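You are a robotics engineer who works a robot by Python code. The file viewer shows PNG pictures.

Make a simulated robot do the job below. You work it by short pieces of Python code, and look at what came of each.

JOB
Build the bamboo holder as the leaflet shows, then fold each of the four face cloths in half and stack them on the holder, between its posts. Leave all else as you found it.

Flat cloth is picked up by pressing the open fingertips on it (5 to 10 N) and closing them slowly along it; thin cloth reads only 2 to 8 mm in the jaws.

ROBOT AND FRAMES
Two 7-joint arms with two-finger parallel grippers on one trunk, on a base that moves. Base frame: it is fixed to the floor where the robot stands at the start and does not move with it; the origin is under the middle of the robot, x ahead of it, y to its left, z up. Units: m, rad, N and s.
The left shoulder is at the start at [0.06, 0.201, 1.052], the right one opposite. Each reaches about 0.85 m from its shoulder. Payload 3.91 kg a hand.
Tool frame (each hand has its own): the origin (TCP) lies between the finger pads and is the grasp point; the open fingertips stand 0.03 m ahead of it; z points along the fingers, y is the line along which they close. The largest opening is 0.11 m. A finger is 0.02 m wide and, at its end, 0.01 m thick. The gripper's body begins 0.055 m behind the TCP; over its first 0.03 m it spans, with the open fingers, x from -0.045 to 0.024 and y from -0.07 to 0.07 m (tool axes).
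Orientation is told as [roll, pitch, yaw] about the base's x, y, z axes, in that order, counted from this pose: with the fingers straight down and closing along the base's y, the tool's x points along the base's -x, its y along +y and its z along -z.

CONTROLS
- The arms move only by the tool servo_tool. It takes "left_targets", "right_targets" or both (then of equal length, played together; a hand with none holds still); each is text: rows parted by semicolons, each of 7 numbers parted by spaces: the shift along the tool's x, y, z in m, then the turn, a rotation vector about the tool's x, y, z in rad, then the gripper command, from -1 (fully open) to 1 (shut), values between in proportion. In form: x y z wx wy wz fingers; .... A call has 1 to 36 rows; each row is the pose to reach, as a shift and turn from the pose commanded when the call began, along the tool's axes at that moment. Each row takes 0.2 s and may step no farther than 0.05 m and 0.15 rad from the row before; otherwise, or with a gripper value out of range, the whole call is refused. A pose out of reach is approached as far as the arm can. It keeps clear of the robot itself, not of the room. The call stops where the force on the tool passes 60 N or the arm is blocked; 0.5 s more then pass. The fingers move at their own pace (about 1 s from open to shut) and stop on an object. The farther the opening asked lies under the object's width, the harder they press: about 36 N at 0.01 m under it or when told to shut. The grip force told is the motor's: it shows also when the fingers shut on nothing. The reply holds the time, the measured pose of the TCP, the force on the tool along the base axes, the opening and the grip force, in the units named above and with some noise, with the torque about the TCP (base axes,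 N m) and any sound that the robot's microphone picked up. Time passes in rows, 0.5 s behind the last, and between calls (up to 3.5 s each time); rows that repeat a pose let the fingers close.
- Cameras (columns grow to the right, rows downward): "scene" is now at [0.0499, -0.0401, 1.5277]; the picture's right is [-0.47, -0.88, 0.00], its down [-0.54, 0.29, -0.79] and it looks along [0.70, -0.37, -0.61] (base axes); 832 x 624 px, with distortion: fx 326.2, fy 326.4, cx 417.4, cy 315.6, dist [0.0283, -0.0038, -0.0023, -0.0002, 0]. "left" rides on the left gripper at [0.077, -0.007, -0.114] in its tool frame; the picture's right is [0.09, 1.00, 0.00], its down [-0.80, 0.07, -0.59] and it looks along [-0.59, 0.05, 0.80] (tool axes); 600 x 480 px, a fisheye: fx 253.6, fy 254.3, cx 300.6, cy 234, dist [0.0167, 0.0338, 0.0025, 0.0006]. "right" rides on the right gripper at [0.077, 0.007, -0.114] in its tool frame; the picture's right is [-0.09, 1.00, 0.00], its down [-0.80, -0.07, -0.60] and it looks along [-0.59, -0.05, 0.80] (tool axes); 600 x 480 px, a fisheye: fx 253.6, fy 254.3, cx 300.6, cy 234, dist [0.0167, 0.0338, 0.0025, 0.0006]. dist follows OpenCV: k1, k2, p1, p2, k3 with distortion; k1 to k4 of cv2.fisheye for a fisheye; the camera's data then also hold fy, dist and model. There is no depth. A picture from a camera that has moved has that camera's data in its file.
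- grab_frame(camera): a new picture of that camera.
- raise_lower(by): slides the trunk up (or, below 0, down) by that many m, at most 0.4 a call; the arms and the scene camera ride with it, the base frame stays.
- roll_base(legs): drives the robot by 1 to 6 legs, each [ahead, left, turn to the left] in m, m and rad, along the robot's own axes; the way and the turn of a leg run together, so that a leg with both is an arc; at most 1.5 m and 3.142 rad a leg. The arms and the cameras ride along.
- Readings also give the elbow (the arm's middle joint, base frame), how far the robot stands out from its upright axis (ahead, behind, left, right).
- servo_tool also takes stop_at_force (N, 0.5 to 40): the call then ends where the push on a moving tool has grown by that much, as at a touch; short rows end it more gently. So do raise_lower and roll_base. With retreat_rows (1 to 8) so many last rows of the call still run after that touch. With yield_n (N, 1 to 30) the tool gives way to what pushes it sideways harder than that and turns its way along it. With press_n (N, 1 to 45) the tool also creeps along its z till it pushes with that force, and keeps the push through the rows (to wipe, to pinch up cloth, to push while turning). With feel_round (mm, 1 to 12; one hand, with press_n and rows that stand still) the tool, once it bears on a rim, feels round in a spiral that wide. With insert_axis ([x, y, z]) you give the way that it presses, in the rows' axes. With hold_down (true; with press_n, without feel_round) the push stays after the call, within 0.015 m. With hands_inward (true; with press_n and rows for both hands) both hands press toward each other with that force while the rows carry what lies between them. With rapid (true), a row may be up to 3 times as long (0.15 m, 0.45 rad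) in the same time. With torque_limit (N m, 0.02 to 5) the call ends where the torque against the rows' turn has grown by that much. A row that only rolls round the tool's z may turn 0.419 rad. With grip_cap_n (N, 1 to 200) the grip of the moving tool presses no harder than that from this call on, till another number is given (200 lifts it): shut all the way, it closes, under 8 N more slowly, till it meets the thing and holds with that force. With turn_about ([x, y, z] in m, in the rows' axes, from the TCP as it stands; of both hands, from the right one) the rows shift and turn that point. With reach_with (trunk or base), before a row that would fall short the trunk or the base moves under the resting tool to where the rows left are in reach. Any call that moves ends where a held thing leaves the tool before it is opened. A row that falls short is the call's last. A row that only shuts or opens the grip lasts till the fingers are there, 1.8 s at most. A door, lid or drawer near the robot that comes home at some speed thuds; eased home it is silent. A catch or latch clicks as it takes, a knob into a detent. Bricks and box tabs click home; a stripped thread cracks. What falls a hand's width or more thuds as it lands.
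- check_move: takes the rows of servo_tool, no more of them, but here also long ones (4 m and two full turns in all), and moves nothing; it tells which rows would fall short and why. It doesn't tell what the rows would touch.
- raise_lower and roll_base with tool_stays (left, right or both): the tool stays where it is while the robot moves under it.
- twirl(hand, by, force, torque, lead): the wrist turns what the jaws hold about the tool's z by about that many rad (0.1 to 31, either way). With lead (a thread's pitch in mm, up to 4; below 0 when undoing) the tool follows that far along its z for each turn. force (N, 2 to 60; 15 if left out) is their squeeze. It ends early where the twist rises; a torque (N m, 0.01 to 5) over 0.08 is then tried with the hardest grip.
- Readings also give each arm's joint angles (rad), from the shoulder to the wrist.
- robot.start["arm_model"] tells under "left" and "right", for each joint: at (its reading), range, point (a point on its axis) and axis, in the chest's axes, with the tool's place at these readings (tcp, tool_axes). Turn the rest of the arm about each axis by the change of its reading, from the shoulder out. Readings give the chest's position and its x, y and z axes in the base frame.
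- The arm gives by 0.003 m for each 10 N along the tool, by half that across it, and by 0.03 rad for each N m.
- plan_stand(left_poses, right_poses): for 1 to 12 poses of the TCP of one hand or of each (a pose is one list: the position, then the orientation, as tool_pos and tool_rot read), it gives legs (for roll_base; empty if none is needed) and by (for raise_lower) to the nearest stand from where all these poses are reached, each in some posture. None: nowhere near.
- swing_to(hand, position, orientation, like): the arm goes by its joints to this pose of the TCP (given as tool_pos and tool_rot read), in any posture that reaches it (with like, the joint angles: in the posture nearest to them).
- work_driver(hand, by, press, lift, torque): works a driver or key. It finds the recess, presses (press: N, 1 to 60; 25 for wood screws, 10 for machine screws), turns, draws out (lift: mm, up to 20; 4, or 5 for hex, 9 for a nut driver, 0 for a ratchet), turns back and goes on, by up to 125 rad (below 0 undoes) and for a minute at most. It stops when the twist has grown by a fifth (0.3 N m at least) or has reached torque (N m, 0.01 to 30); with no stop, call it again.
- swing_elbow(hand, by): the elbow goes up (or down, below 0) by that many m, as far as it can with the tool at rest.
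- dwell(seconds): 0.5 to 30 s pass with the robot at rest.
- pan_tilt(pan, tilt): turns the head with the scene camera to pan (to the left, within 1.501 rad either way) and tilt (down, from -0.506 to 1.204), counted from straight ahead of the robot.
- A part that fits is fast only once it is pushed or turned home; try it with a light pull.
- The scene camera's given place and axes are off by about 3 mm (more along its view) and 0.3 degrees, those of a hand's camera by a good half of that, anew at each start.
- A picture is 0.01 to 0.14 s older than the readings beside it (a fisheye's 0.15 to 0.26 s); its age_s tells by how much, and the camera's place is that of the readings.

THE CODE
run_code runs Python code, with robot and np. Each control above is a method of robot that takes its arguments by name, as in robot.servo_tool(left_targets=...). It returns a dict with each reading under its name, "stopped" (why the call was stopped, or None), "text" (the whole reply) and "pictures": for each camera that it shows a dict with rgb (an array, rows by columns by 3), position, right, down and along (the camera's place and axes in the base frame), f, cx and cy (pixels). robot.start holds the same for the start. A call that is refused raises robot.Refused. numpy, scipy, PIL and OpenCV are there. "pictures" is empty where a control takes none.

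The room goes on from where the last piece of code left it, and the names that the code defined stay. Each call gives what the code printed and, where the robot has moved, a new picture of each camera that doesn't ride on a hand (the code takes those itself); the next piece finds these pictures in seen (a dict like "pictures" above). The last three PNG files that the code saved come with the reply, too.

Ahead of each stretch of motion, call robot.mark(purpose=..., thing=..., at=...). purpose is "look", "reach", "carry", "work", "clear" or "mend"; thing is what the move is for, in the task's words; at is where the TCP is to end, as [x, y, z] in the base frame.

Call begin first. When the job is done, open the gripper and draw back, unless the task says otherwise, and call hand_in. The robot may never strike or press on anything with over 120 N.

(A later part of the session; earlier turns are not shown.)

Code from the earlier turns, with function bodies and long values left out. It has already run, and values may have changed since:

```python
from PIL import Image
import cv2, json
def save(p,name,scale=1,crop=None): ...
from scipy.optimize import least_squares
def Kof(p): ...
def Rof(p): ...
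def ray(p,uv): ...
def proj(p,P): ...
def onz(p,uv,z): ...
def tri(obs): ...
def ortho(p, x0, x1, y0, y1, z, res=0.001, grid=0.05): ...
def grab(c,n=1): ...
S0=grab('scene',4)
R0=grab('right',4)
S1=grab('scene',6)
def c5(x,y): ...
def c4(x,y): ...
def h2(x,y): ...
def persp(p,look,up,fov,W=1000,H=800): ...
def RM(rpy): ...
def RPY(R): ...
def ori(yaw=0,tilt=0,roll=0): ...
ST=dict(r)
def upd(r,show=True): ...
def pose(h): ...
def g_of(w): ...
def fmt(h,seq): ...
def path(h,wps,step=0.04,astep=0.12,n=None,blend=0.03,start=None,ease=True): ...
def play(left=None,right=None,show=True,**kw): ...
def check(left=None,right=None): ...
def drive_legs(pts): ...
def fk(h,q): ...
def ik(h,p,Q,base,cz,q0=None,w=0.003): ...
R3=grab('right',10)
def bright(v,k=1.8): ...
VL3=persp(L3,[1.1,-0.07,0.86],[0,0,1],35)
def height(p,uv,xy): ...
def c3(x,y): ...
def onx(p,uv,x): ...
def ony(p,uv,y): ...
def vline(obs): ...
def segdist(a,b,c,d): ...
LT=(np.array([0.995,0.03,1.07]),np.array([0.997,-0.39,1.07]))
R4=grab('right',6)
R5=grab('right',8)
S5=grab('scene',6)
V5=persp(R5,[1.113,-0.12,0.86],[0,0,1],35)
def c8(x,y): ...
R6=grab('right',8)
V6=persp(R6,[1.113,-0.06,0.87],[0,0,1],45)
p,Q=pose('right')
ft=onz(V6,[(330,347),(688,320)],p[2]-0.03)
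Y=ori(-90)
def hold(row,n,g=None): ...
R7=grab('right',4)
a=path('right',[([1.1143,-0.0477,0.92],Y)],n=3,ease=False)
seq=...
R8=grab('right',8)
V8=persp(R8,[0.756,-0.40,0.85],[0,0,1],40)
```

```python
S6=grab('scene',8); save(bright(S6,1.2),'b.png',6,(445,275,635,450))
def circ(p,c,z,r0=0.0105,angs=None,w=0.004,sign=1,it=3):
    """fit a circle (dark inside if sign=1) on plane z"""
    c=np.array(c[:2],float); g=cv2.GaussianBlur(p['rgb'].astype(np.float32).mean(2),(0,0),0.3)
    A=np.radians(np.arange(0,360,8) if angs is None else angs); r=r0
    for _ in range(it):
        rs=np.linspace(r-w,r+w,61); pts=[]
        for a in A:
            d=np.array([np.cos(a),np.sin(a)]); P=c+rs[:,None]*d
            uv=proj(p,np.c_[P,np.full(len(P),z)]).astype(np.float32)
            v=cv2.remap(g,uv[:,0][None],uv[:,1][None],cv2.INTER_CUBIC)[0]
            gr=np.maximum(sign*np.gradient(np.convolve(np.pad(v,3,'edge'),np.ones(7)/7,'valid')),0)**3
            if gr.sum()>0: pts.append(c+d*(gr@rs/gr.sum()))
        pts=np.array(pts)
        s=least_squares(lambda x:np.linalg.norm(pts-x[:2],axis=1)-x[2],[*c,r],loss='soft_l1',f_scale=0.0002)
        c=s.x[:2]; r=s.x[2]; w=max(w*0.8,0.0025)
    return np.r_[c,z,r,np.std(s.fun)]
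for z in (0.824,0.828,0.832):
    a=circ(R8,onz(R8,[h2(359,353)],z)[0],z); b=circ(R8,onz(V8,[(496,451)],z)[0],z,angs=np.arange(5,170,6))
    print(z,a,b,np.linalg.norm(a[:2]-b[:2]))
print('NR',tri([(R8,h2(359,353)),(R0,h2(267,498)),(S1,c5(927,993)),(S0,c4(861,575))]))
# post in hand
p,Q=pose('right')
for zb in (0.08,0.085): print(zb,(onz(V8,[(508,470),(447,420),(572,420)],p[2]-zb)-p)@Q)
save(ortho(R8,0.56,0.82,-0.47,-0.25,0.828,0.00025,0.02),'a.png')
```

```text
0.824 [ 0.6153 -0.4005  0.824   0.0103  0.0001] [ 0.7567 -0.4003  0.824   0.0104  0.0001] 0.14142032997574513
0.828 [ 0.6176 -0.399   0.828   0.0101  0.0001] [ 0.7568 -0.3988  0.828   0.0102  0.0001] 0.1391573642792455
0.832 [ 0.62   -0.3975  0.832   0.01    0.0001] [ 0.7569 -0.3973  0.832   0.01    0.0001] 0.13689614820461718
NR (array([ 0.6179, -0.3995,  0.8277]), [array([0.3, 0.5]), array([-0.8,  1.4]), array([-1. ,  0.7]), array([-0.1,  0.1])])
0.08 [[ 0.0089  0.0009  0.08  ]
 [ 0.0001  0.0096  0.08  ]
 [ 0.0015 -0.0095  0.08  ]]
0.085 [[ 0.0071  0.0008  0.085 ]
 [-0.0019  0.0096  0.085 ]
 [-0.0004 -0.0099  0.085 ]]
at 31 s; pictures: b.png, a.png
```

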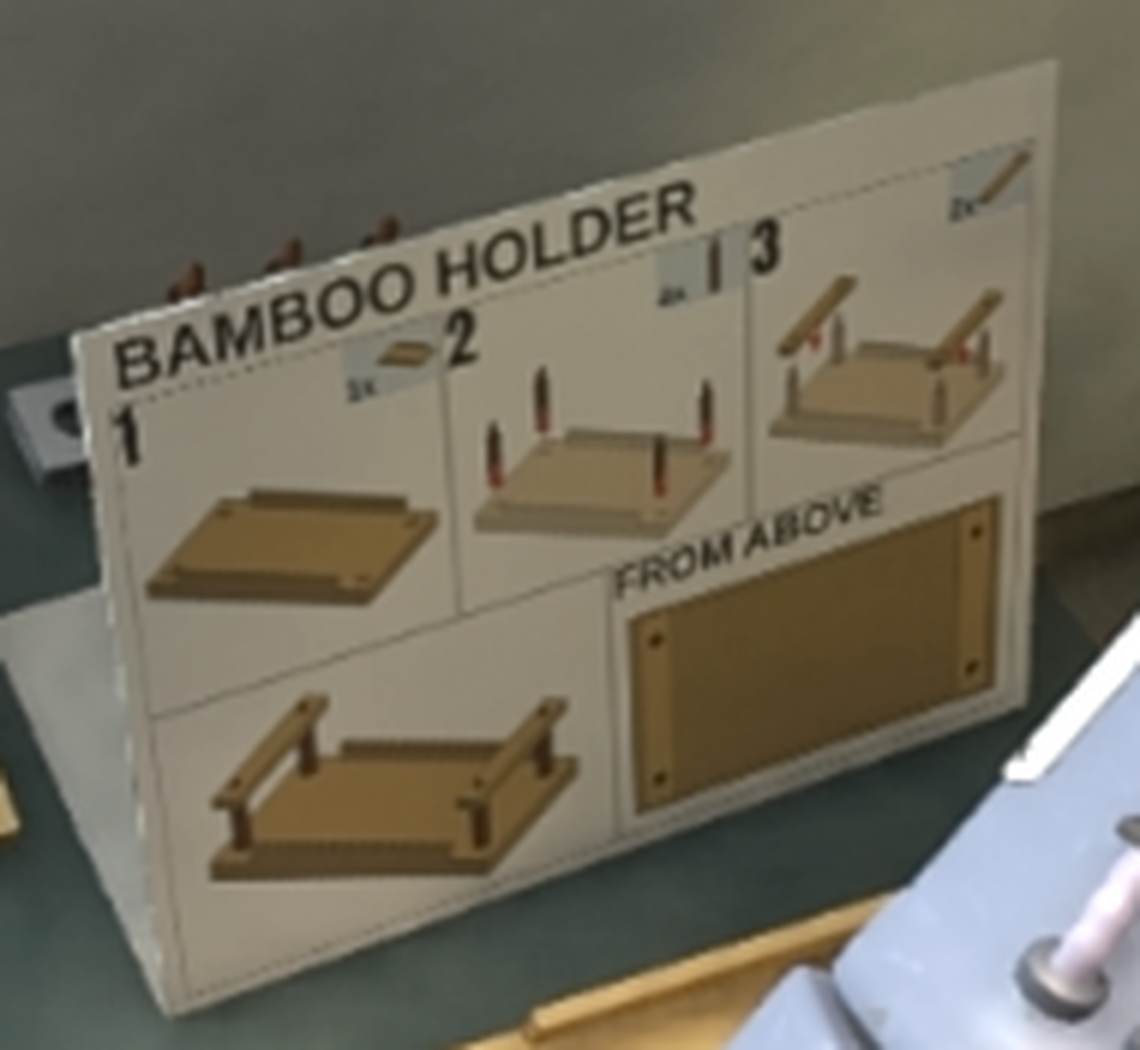

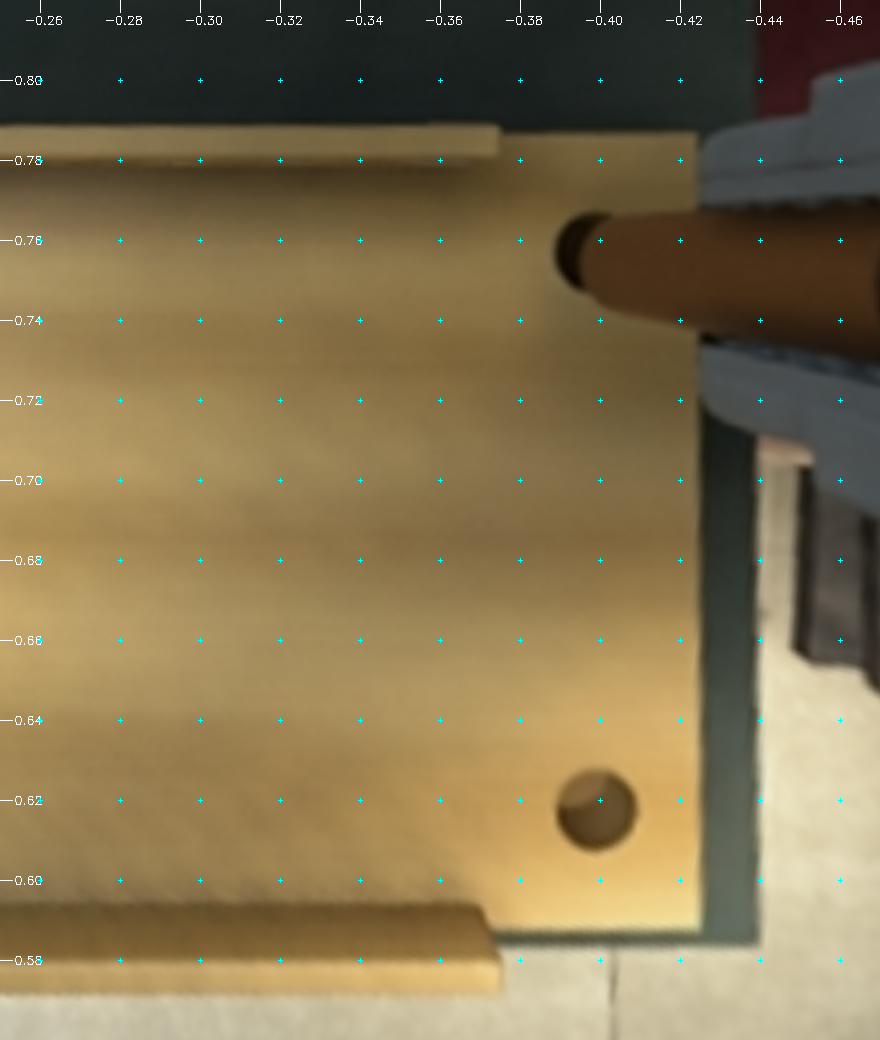

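```python
HFR=np.array([0.7568,-0.3993]); HNR=np.array([0.6165,-0.3996])
robot.mark(purpose='carry',thing='first post, into the far right hole',at=[*HFR,0.918])
seq=path('right',[([*HFR,0.932],Y),([*HFR,0.918],Y)],step=0.02,blend=0.005)
r=play(right=seq)
robot.mark(purpose='work',thing='first post, pressed home in the base board',at=[*HFR,0.89])
r=upd(robot.servo_tool(right_targets='; '.join(['0 0 0 0 0 0 1']*10),press_n=35,feel_round=4))
R9=grab('right',4); save(bright(R9,1.4),'r.png',2)
```

```text
t 32.6 stopped: None base [0.5564, 0.2554, 0.009] chest z 1.1466
  left [1.0554 0.4788 1.0652] rot [  0.1   0.1 -99.6] F [0.0, -0.1, -0.1] M [0.0, 0.0, 0.0] gap 0.11 gf 0.0 elb [0.791, 0.583, 1.404]
  right [ 0.7575 -0.3992  0.9181] rot [  0.3  -0.1 -90. ] F [-0.1, -0.1, -0.1] M [0.02, -0.02, 0.0] gap 0.0187 gf 35.6 elb [0.724, -0.189, 1.354]
  >> right joints allow a turn about the tool's z of: [3.316, -3.84]
t 51.9 stopped: None base [0.5564, 0.2554, 0.009] chest z 1.1466
  left [1.0553 0.4788 1.0653] rot [  0.1   0.1 -99.6] F [0.0, -0.2, -0.1] M [0.04, 0.0, -0.01] gap 0.11 gf 0.1 elb [0.79, 0.583, 1.404]
  right [ 0.7514 -0.3964  0.8854] rot [  1.   -1.  -89.7] F [4.6, -6.1, 7.5] M [-0.26, -0.26, -0.02] gap 0.0187 gf 35.8 elb [0.724, -0.201, 1.338]
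  >> right joints allow a turn about the tool's z of: [3.491, -4.014]
  >> the right tool went since the first touch: [-0.0054, 0.0025, -0.0003]
at 52 s; pictures: scene, r.png
```

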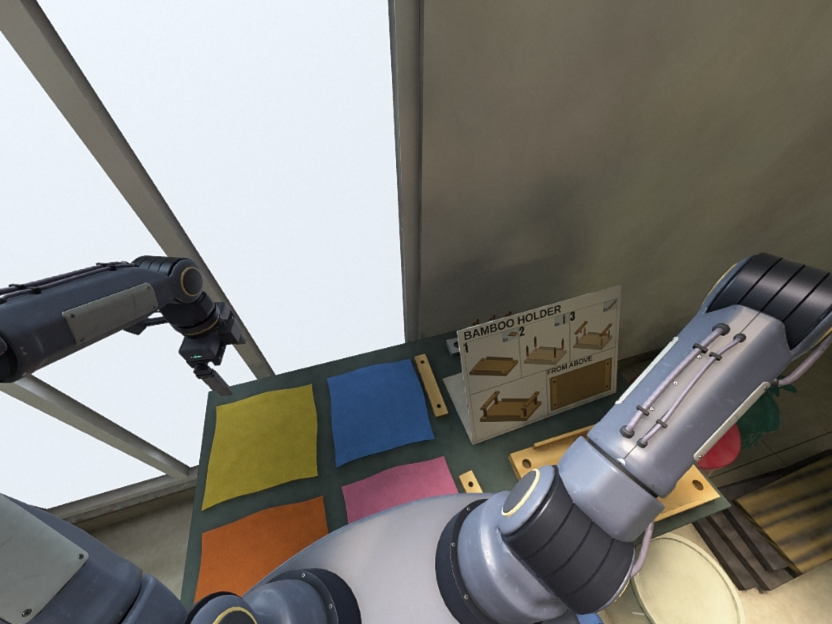

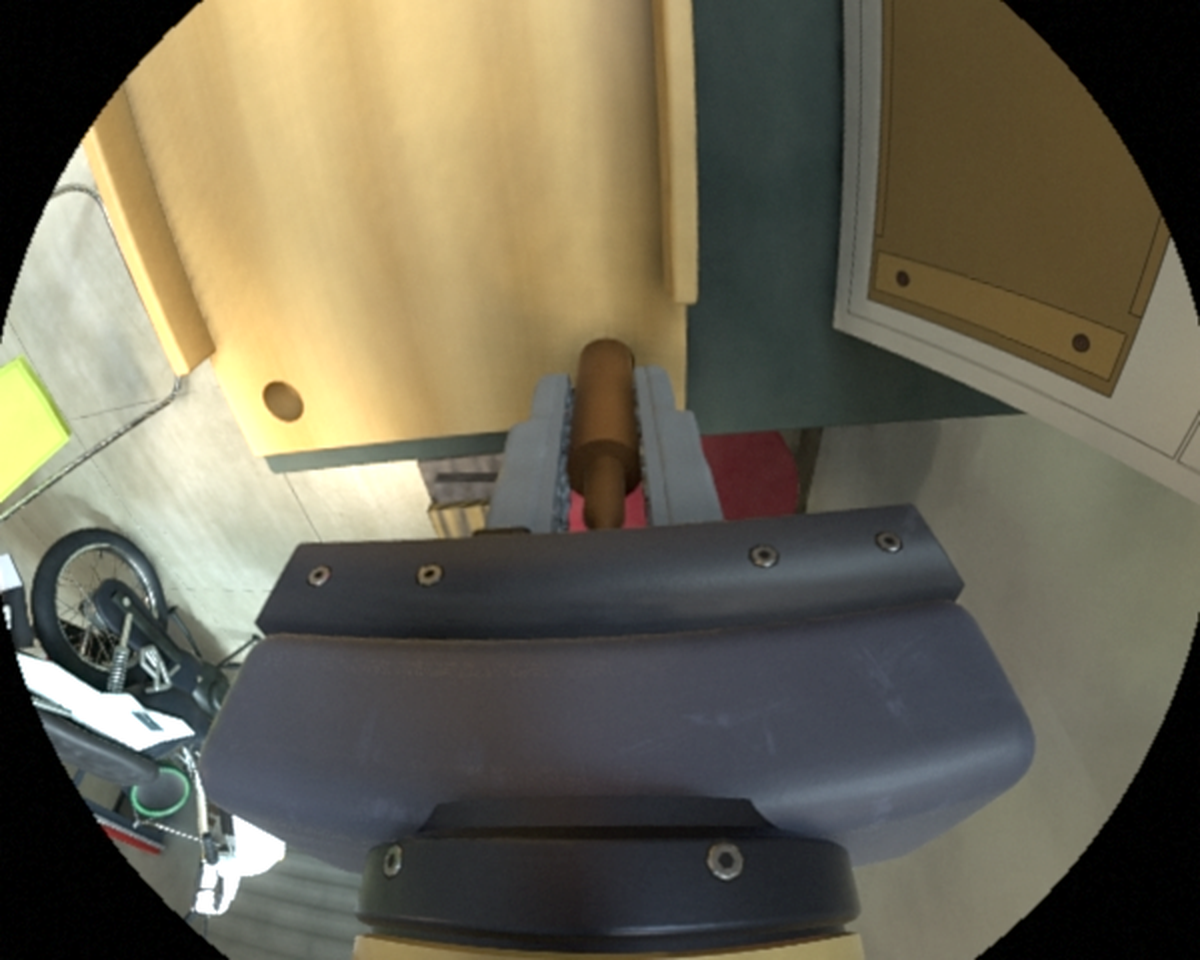

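```python
print('NR now',circ(R9,onz(R9,[h2(283,401)],0.826)[0],0.826))
nr=circ(R9,onz(R9,[h2(283,401)],0.826)[0],0.826)
print('board right edge',onz(R9,[h2(270,455),h2(500,432)],0.826),'lip',onz(R9,[h2(696,302),h2(692,20)],0.846))
print('before',onz(R8,[h2(333,400),h2(530,376)],0.826),'lip',onz(R8,[h2(668,273),h2(655,20)],0.846))
```

```text
NR now [ 0.6127 -0.3999  0.826   0.0104  0.0001]
board right edge [[ 0.5914 -0.4266  0.826 ]
 [ 0.7081 -0.4268  0.826 ]] lip [[ 0.7843 -0.3711  0.846 ]
 [ 0.7853 -0.2869  0.846 ]]
before [[ 0.5884 -0.4266  0.826 ]
 [ 0.7127 -0.4258  0.826 ]] lip [[ 0.7869 -0.3694  0.846 ]
 [ 0.7873 -0.2595  0.846 ]]
at 52 s; pictures: none, as the robot has not moved
```

```python
robot.mark(purpose='work',thing='first post, pressed home in the base board',at=[0.755,-0.3995,0.883])
p,Q=pose('right')
tgt=np.array([0.7550,-0.3995,p[2]])
seq=path('right',[(tgt,Y)],n=2,ease=False); seq+=hold(seq[-1],8)
r=play(right=seq,press_n=35)
```

```text
t 54.2 stopped: None base [0.5564, 0.2554, 0.009] chest z 1.1468
  left [1.0553 0.4811 1.0647] rot [  0.1   0.  -99.6] F [0.0, -0.4, 0.1] M [0.06, -0.02, -0.02] gap 0.11 gf 0.0 elb [0.791, 0.583, 1.404]
  right [ 0.7538 -0.3984  0.8759] rot [ -0.4   0.2 -89.9] F [-0.7, -0.6, 30.4] M [0.05, 0.02, 0.0] gap 0.0189 gf 35.9 elb [0.733, -0.207, 1.324]
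  >> right joints allow a turn about the tool's z of: [3.316, -3.84]
at 54 s; pictures: scene
```

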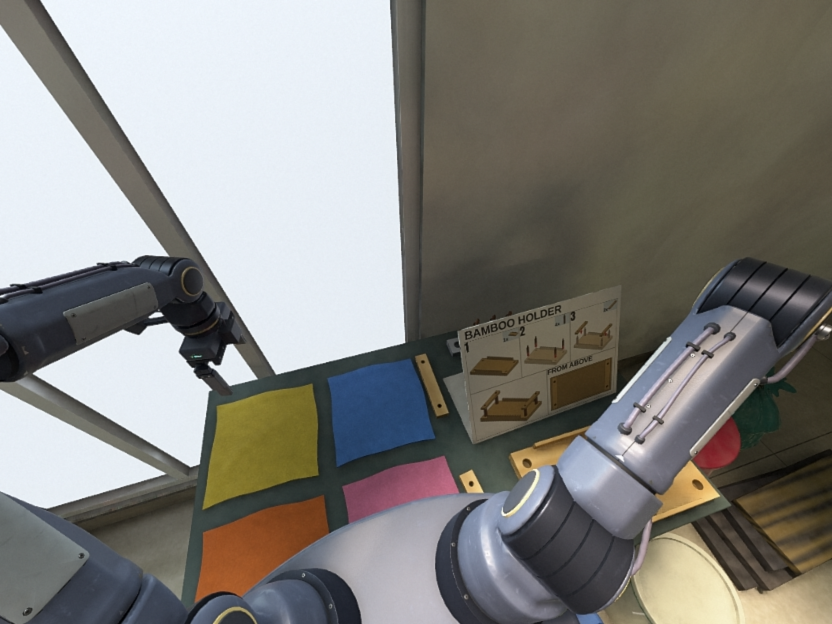

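```python
R10=grab('right',6)
def zoom(p,box=(260,140,345,280),k=2.0,s=6):
    return np.array(Image.fromarray(bright(p,k)['rgb']).crop(box).resize(((box[2]-box[0])*s,(box[3]-box[1])*s),Image.BICUBIC))
save(np.hstack([zoom(R7,k=2.5),zoom(R9),zoom(R10)]),'a.png')
print(circ(R10,[0.6127,-0.4],0.826))
r=upd(robot.grab_frame(camera='right'),False) if False else None
```

```text
[ 0.6137 -0.3995  0.826   0.0102  0.0002]
at 54 s; pictures: a.png
```

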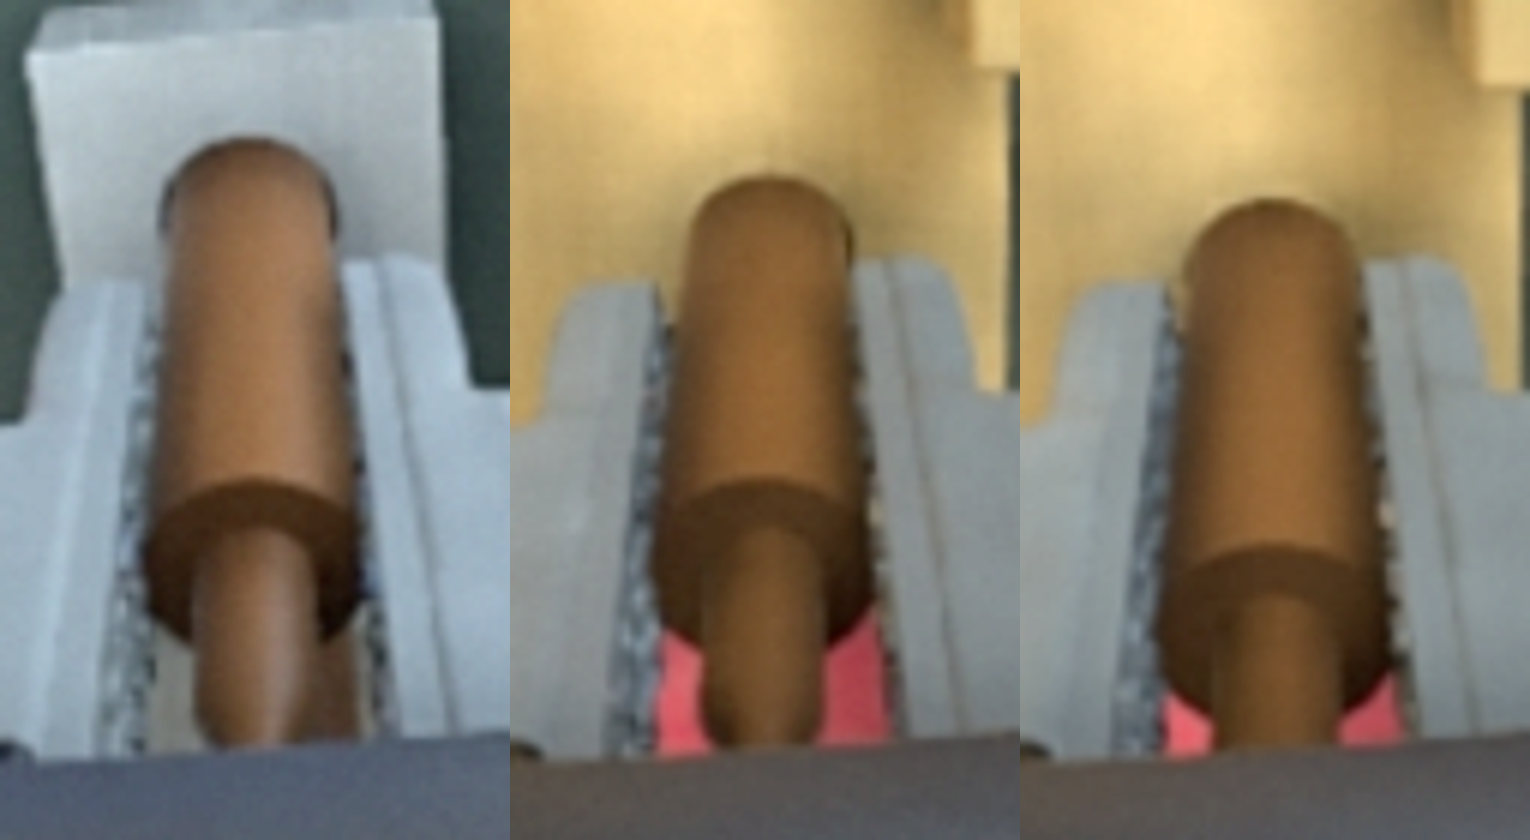

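```python
def shoulder_z(p,uv,xy_dist=0.0098):
    # front edge of the shoulder, tool frame
    return None
for P,pix in ((R7,(260+252/6,140+478/6)),(R10,(260+(1278-1020)/6,140+545/6))):
    d=ray(P,pix)[0]; t=(-(0.077-0.0088))/d[1]; print('shoulder z',(P['position']+t*d))
r=upd(robot.dwell(seconds=0.5))
```

```text
shoulder z [ 1.1161 -0.0381  0.896 ]
shoulder z [ 0.7558 -0.3895  0.896 ]
t 54.7 stopped: None base [0.5564, 0.2554, 0.009] chest z 1.1467
  left [1.0552 0.4811 1.0647] rot [  0.1   0.  -99.6] F [0.0, -0.1, 0.0] M [0.02, -0.02, -0.01] gap 0.11 gf 0.0 elb [0.791, 0.583, 1.404]
  right [ 0.7538 -0.3983  0.8758] rot [ -0.4   0.2 -89.8] F [-0.7, -0.4, 30.7] M [0.05, 0.01, 0.0] gap 0.0189 gf 36.4 elb [0.732, -0.207, 1.324]
at 55 s; pictures: scene
```

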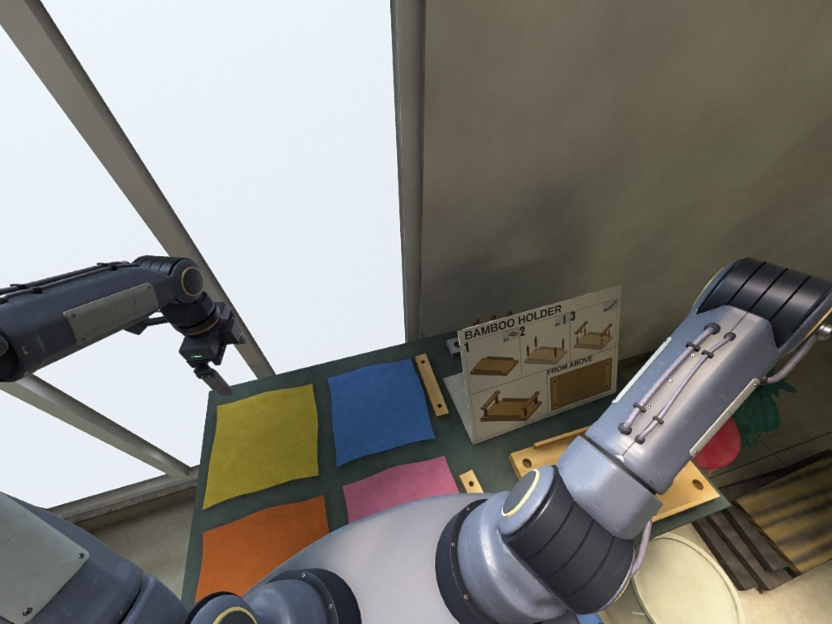

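```python
robot.mark(purpose='work',thing='first post, light pull to check the fit',at=[0.754,-0.399,0.877])
def zrows(zs,g): return '; '.join('0 0 %.5f 0 0 0 %.3f'%(z,g) for z in zs)
r=upd(robot.servo_tool(right_targets=zrows([-0.005,-0.009,-0.011,-0.011,-0.011],1)))
```

```text
t 55.7 stopped: None base [0.5564, 0.2554, 0.009] chest z 1.1465
  left [1.0553 0.4792 1.0656] rot [  0.1   0.1 -99.6] F [-0.1, -0.2, -0.3] M [0.04, -0.02, -0.01] gap 0.11 gf 0.0 elb [0.791, 0.583, 1.404]
  right [ 0.7539 -0.3984  0.876 ] rot [ -0.5   0.4 -89.8] F [0.3, -2.3, 7.4] M [-0.13, -0.06, 0.0] gap 0.0189 gf 35.9 elb [0.732, -0.206, 1.326]
  >> right joints allow a turn about the tool's z of: [3.316, -3.84]
at 56 s; pictures: scene
```

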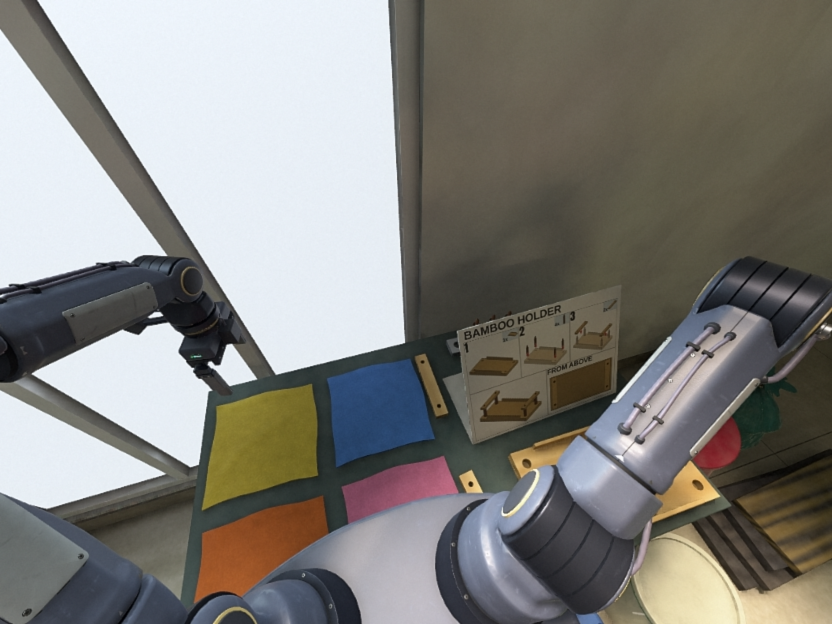

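```python
r=upd(robot.servo_tool(right_targets=zrows([-0.004,-0.0062,-0.0062,-0.0062],1)))
```

```text
t 56.6 stopped: None base [0.5564, 0.2554, 0.009] chest z 1.1465
  left [1.0554 0.4786 1.0656] rot [  0.1   0.1 -99.6] F [-0.1, -0.3, -0.1] M [0.05, -0.02, 0.0] gap 0.11 gf 0.1 elb [0.79, 0.584, 1.404]
  right [ 0.7536 -0.3982  0.8781] rot [ -0.6   0.4 -89.7] F [0.4, -4.2, -1.7] M [-0.19, -0.05, 0.01] gap 0.0187 gf 35.9 elb [0.732, -0.205, 1.328]
  >> right joints allow a turn about the tool's z of: [3.316, -3.84]
at 57 s; pictures: scene
```

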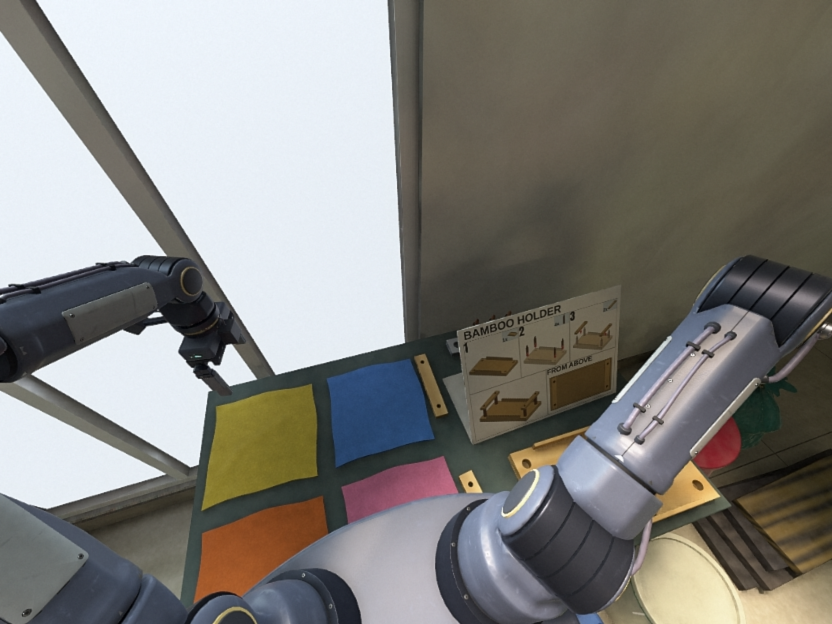

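```python
R11=grab('right',8)
for P in (R10,R11):
    print(circ(P,[0.6137,-0.3995],0.826))
a=ortho(R10,0.70,0.83,-0.45,-0.33,0.826,0.0002,0.02); b=ortho(R11,0.70,0.83,-0.45,-0.33,0.826,0.0002,0.02)
save(np.hstack([a,b]),'a.png')
# leaflet, rectified
def leaf(p,res=0.0003):
    o=np.array([0.836,0.026,0.802]); u=np.array([0.006,-0.416,0]); v=np.array([0.152,0.002,0.267])
    W=int(0.416/res);H=int(0.307/res)
    s,t=np.meshgrid(np.linspace(0,1,W),np.linspace(1,0,H))
    uv=proj(p,(o+s[...,None]*u+t[...,None]*v).reshape(-1,3)).astype(np.float32)
    return cv2.remap(p['rgb'],uv[:,0].reshape(H,W),uv[:,1].reshape(H,W),cv2.INTER_CUBIC)
save(leaf(bright(R8,2)),'b.png'); save(leaf(bright(S6,1.3)),'c.png')
```

```text
[ 0.6137 -0.3995  0.826   0.0102  0.0002]
[ 0.6128 -0.4     0.826   0.0103  0.0001]
at 57 s; pictures: a.png, b.png, c.png
```

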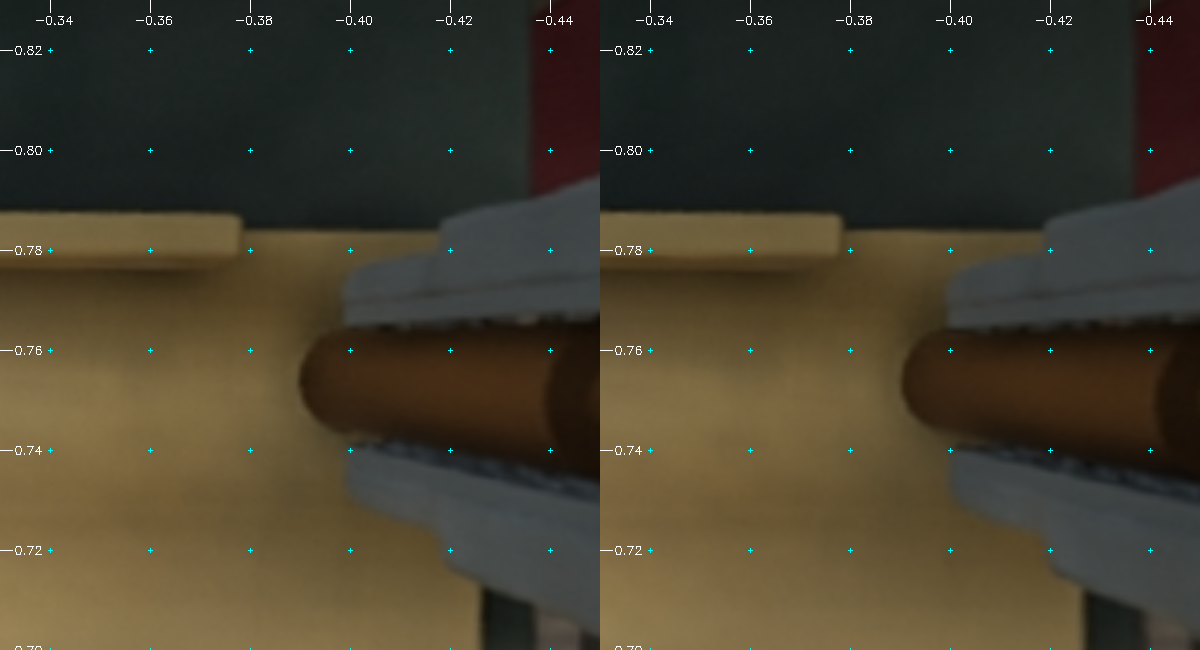

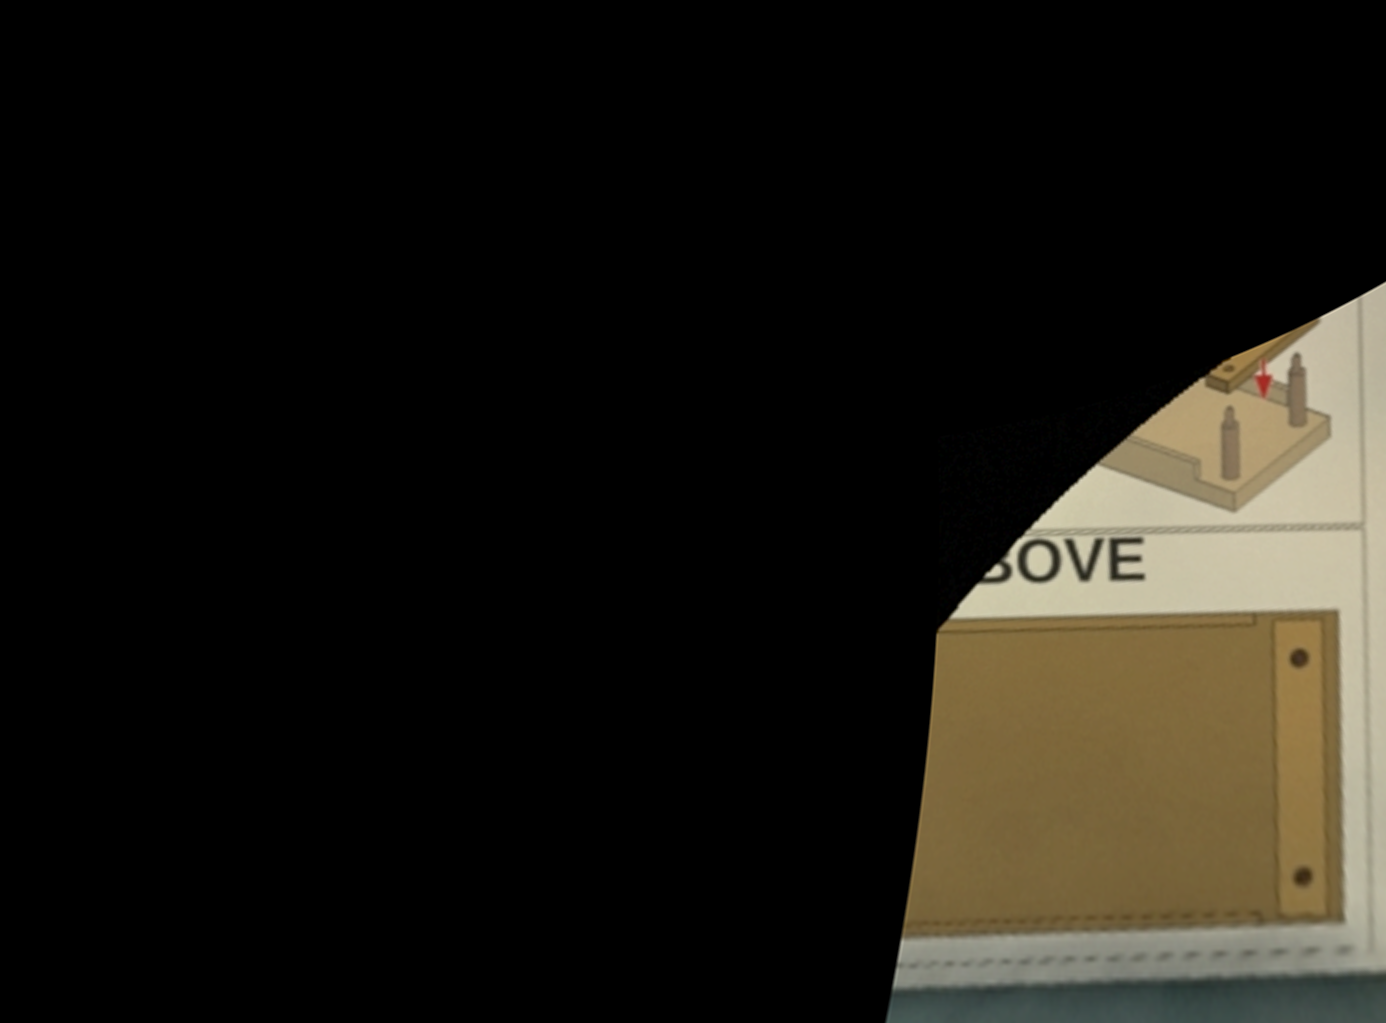

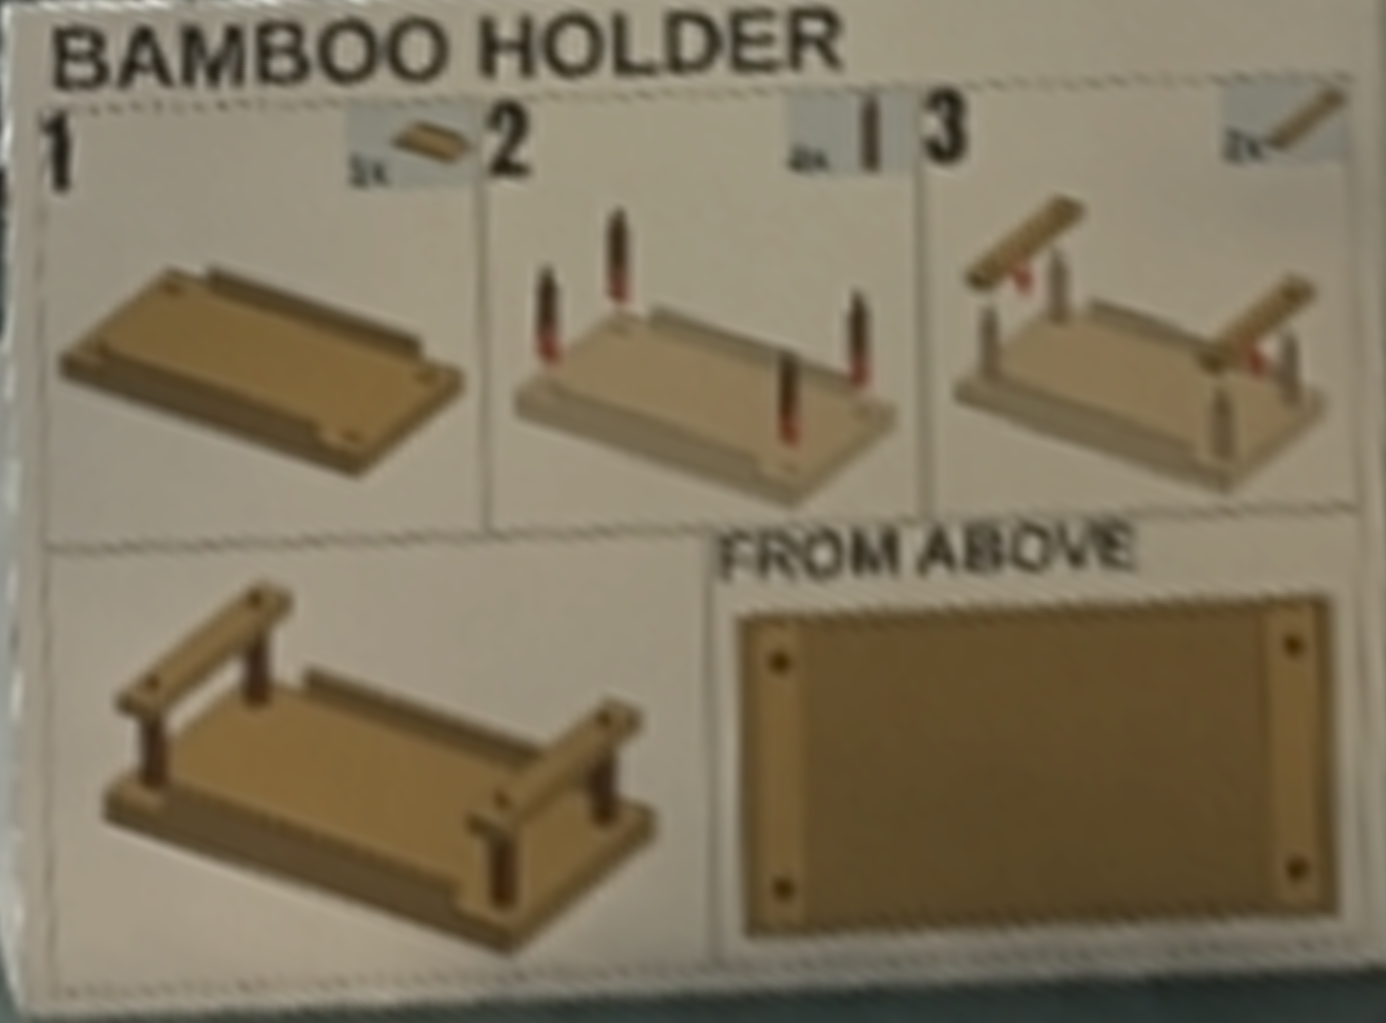

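```python
def overlay(p,c,r,zs,half=0.016,res=0.00005,z0=0.826,k=1.5):
    im=ortho(bright(p,k),c[0]-half,c[0]+half,c[1]-half,c[1]+half,z0,res,0)
    A=np.radians(np.arange(0,360,6))
    for z,col in zip(zs,[(255,0,0),(0,255,0),(0,0,255),(255,255,0),(0,255,255)]):
        P=np.c_[c[0]+r*np.cos(A),c[1]+r*np.sin(A),np.full(len(A),z)]
        Pp=p['position']+(P-p['position'])*((z0-p['position'][2])/(z-p['position'][2]))
        for q in Pp: cv2.circle(im,(int((c[1]+half-q[1])/res),int((c[0]+half-q[0])/res)),2,col,-1)
    return im
a=overlay(R8,circ(R8,[0.6165,-0.3997],0.826),0.0102,[0.826,0.808,0.804,0.800])
cFL=circ(R3,[0.756,-0.07],0.826); print(cFL)
b=overlay(R3,cFL,0.0102,[0.826,0.808,0.804,0.800])
save(np.hstack([a,b]),'a.png')
p8=R8['position']-(0.077*np.array([0,1,0])+0.007*np.array([1,0,0])+0.114*np.array([0,0,1]))
print(p8)
im=bright(V8,2.5)['rgb'].copy(); A=np.radians(np.arange(0,360,6))
for zb,col in zip([0.076,0.080,0.084,0.088],[(255,0,0),(0,255,0),(0,0,255),(255,255,0)]):
    for q in proj(V8,np.c_[p8[0]+0.0004+0.0098*np.cos(A),p8[1]-0.001+0.0098*np.sin(A),np.full(len(A),p8[2]-zb)]): cv2.circle(im,(int(q[0]),int(q[1])),1,col,-1)
save(im,'b.png',3,(380,280,640,540))
```

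```text
[ 0.7585 -0.0707  0.826   0.01    0.0002]
[ 0.756  -0.3853  0.9599]
at 57 s; pictures: a.png, b.png
```

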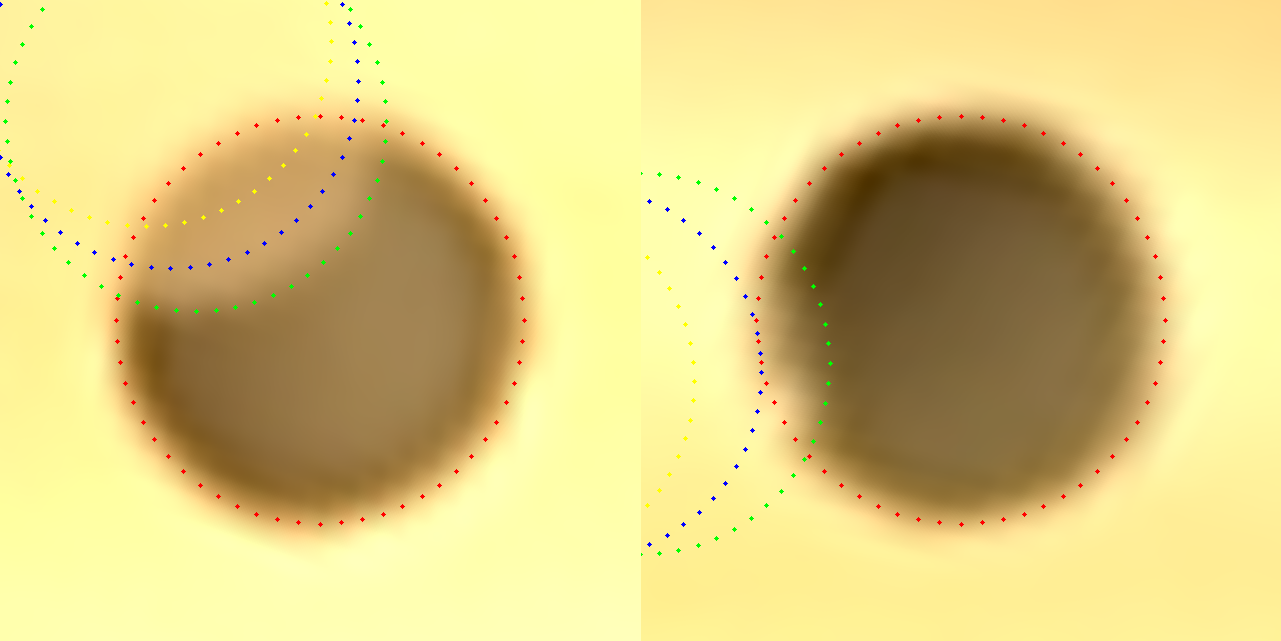

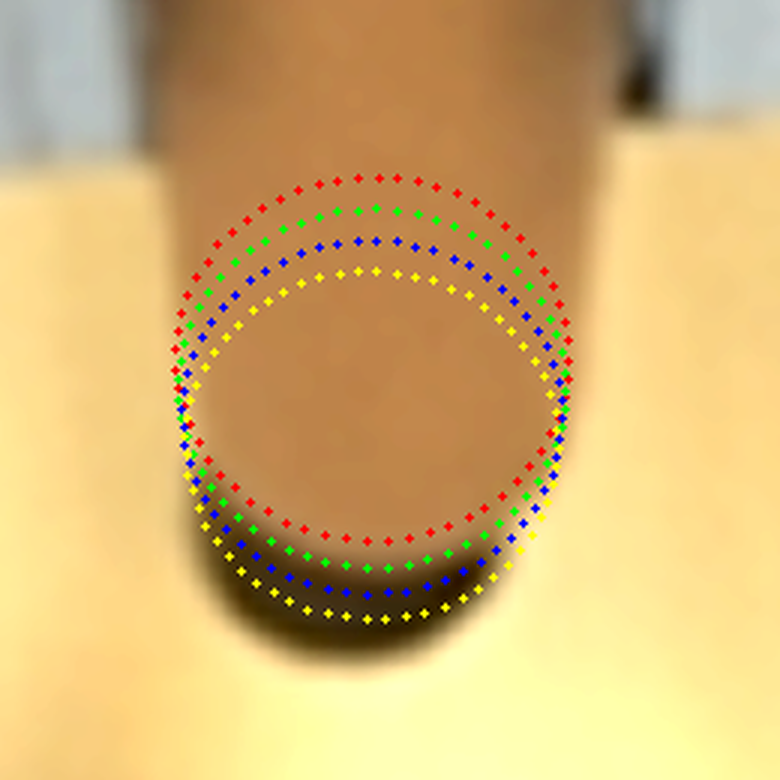

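```python
robot.mark(purpose='work',thing='first post, lifted clear and pressed home again',at=[0.7538,-0.3998,0.865])
r=upd(robot.servo_tool(right_targets='-0.0012 0 -0.008 0 0 0 1; -0.0012 0 -0.018 0 0 0 1; -0.0012 0 -0.024 0 0 0 1'))
R12=grab('right',4); save(zoom(R12),'a.png')
```

```text
t 57.6 stopped: None base [0.5564, 0.2555, 0.009] chest z 1.1466
  left [1.0553 0.4789 1.0653] rot [  0.1   0.1 -99.6] F [-0.3, -0.3, -0.4] M [0.05, -0.05, 0.0] gap 0.11 gf 0.1 elb [0.791, 0.583, 1.404]
  right [ 0.7529 -0.3975  0.9033] rot [ -0.8   1.  -89.8] F [-0.2, -0.1, -0.3] M [0.02, -0.01, 0.0] gap 0.0187 gf 36.1 elb [0.728, -0.195, 1.343]
  >> right joints allow a turn about the tool's z of: [3.316, -3.84]
at 58 s; pictures: scene, a.png
```

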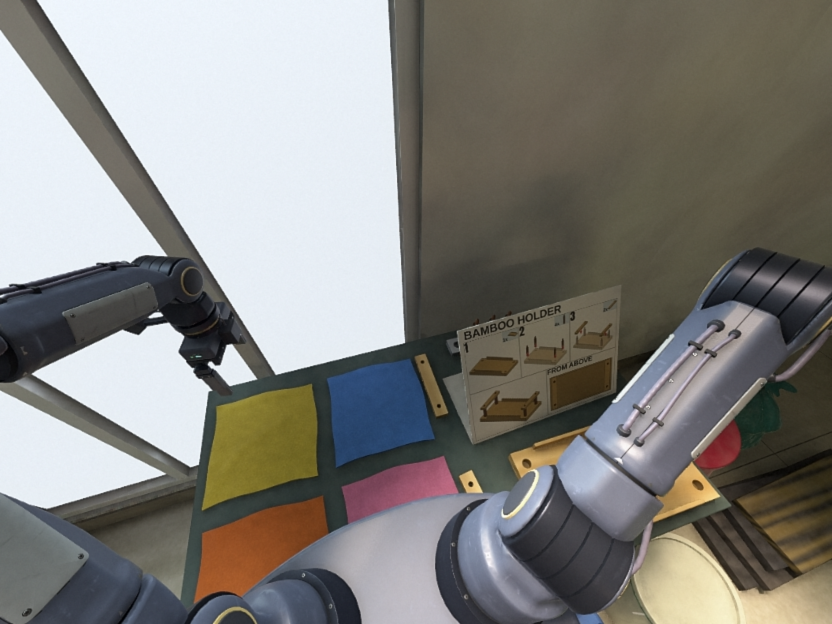

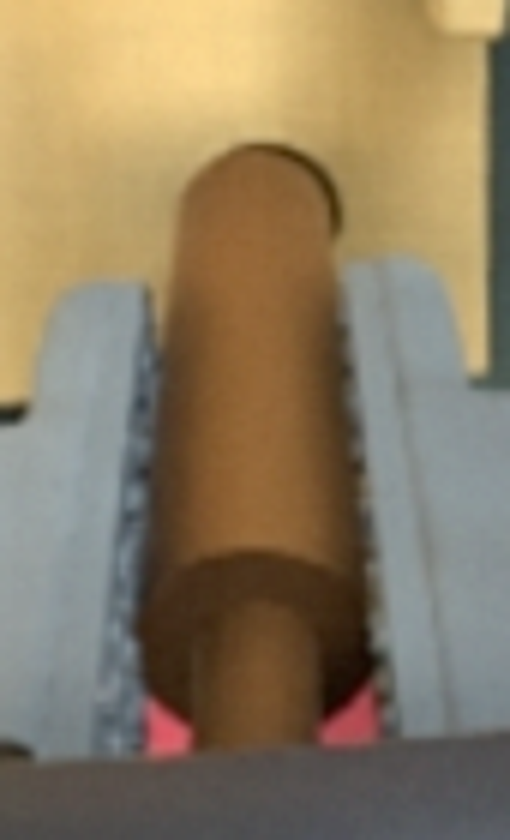

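```python
print(circ(R12,[0.754,-0.3998],0.826,angs=np.arange(0,110,5),w=0.002), circ(R12,[0.6137,-0.3995],0.826))
seq=path('right',[([0.7540,-0.3997,0.902],Y)],n=2,ease=False)
r=play(right=seq)
r=upd(robot.servo_tool(right_targets=zrows([0]*18,1),press_n=45))
R13=grab('right',4); save(np.hstack([zoom(R12),zoom(R13)]),'a.png')
```

```text
[ 0.7534 -0.4021  0.826   0.0109  0.0001] [ 0.6111 -0.4012  0.826   0.0104  0.0001]
t 58.3 stopped: None base [0.5564, 0.2555, 0.009] chest z 1.1466
  left [1.0553 0.4788 1.0653] rot [  0.1   0.1 -99.6] F [-0.1, -0.3, -0.3] M [0.05, -0.02, 0.0] gap 0.11 gf 0.1 elb [0.791, 0.583, 1.404]
  right [ 0.7531 -0.4003  0.9012] rot [  0.1   0.  -90.3] F [0.1, 0.0, -0.3] M [0.0, 0.01, 0.0] gap 0.0187 gf 36.7 elb [0.726, -0.196, 1.343]
  >> right joints allow a turn about the tool's z of: [3.316, -3.84]
t 62.1 stopped: None base [0.5564, 0.2554, 0.009] chest z 1.1467
  left [1.0548 0.482  1.0646] rot [  0.1  -0.1 -99.6] F [-0.1, -0.2, -0.2] M [0.03, -0.01, -0.01] gap 0.11 gf 0.1 elb [0.792, 0.583, 1.404]
  right [ 0.7536 -0.4     0.8754] rot [  0.2   0.  -90.3] F [-1.7, 7.2, 45.7] M [0.41, 0.1, 0.02] gap 0.0189 gf 36.1 elb [0.731, -0.209, 1.322]
  >> right joints allow a turn about the tool's z of: [3.316, -4.014]
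at 62 s; pictures: scene, a.png
```

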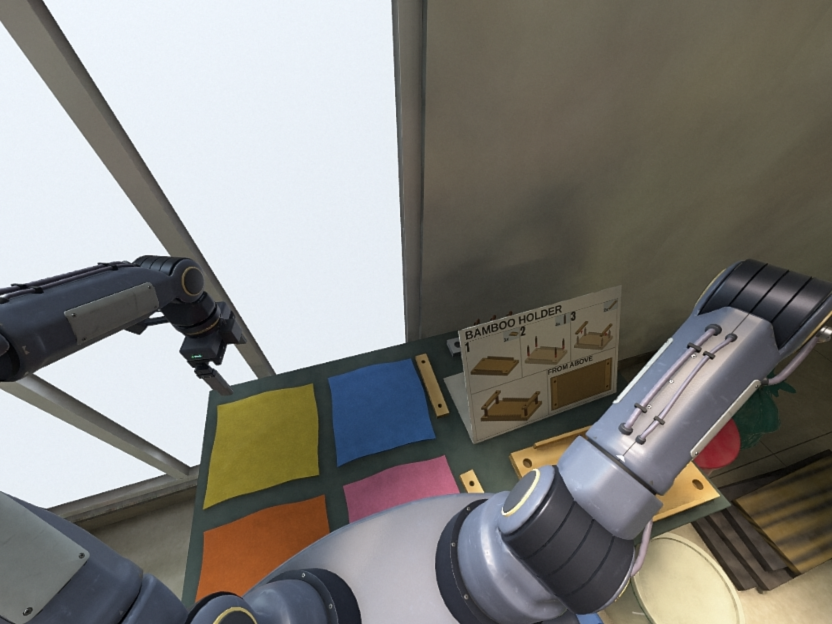

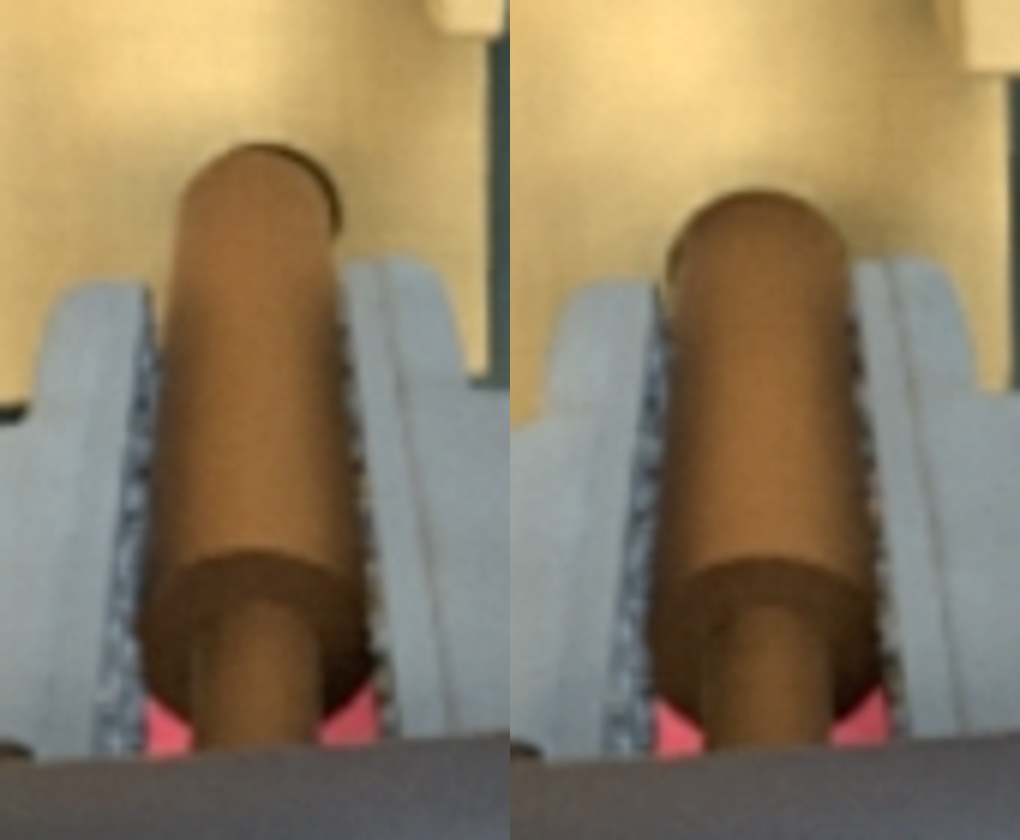

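```python
robot.mark(purpose='work',thing='first post, light pull to check the fit',at=[0.754,-0.400,0.877])
r=upd(robot.servo_tool(right_targets=zrows([-0.010,-0.019,-0.024,-0.026,-0.026,-0.026],1)))
```

```text
t 63.4 stopped: None base [0.5564, 0.2554, 0.009] chest z 1.1465
  left [1.0554 0.4789 1.0659] rot [  0.1   0.1 -99.6] F [-0.4, -0.1, -0.5] M [0.01, -0.05, 0.0] gap 0.11 gf 0.1 elb [0.79, 0.583, 1.404]
  right [ 0.7537 -0.4     0.8816] rot [  0.1   0.1 -90.3] F [0.0, 1.2, -0.7] M [0.12, 0.02, 0.0] gap 0.0189 gf 36.0 elb [0.73, -0.204, 1.33]
  >> right joints allow a turn about the tool's z of: [3.316, -3.84]
at 63 s; pictures: scene
```

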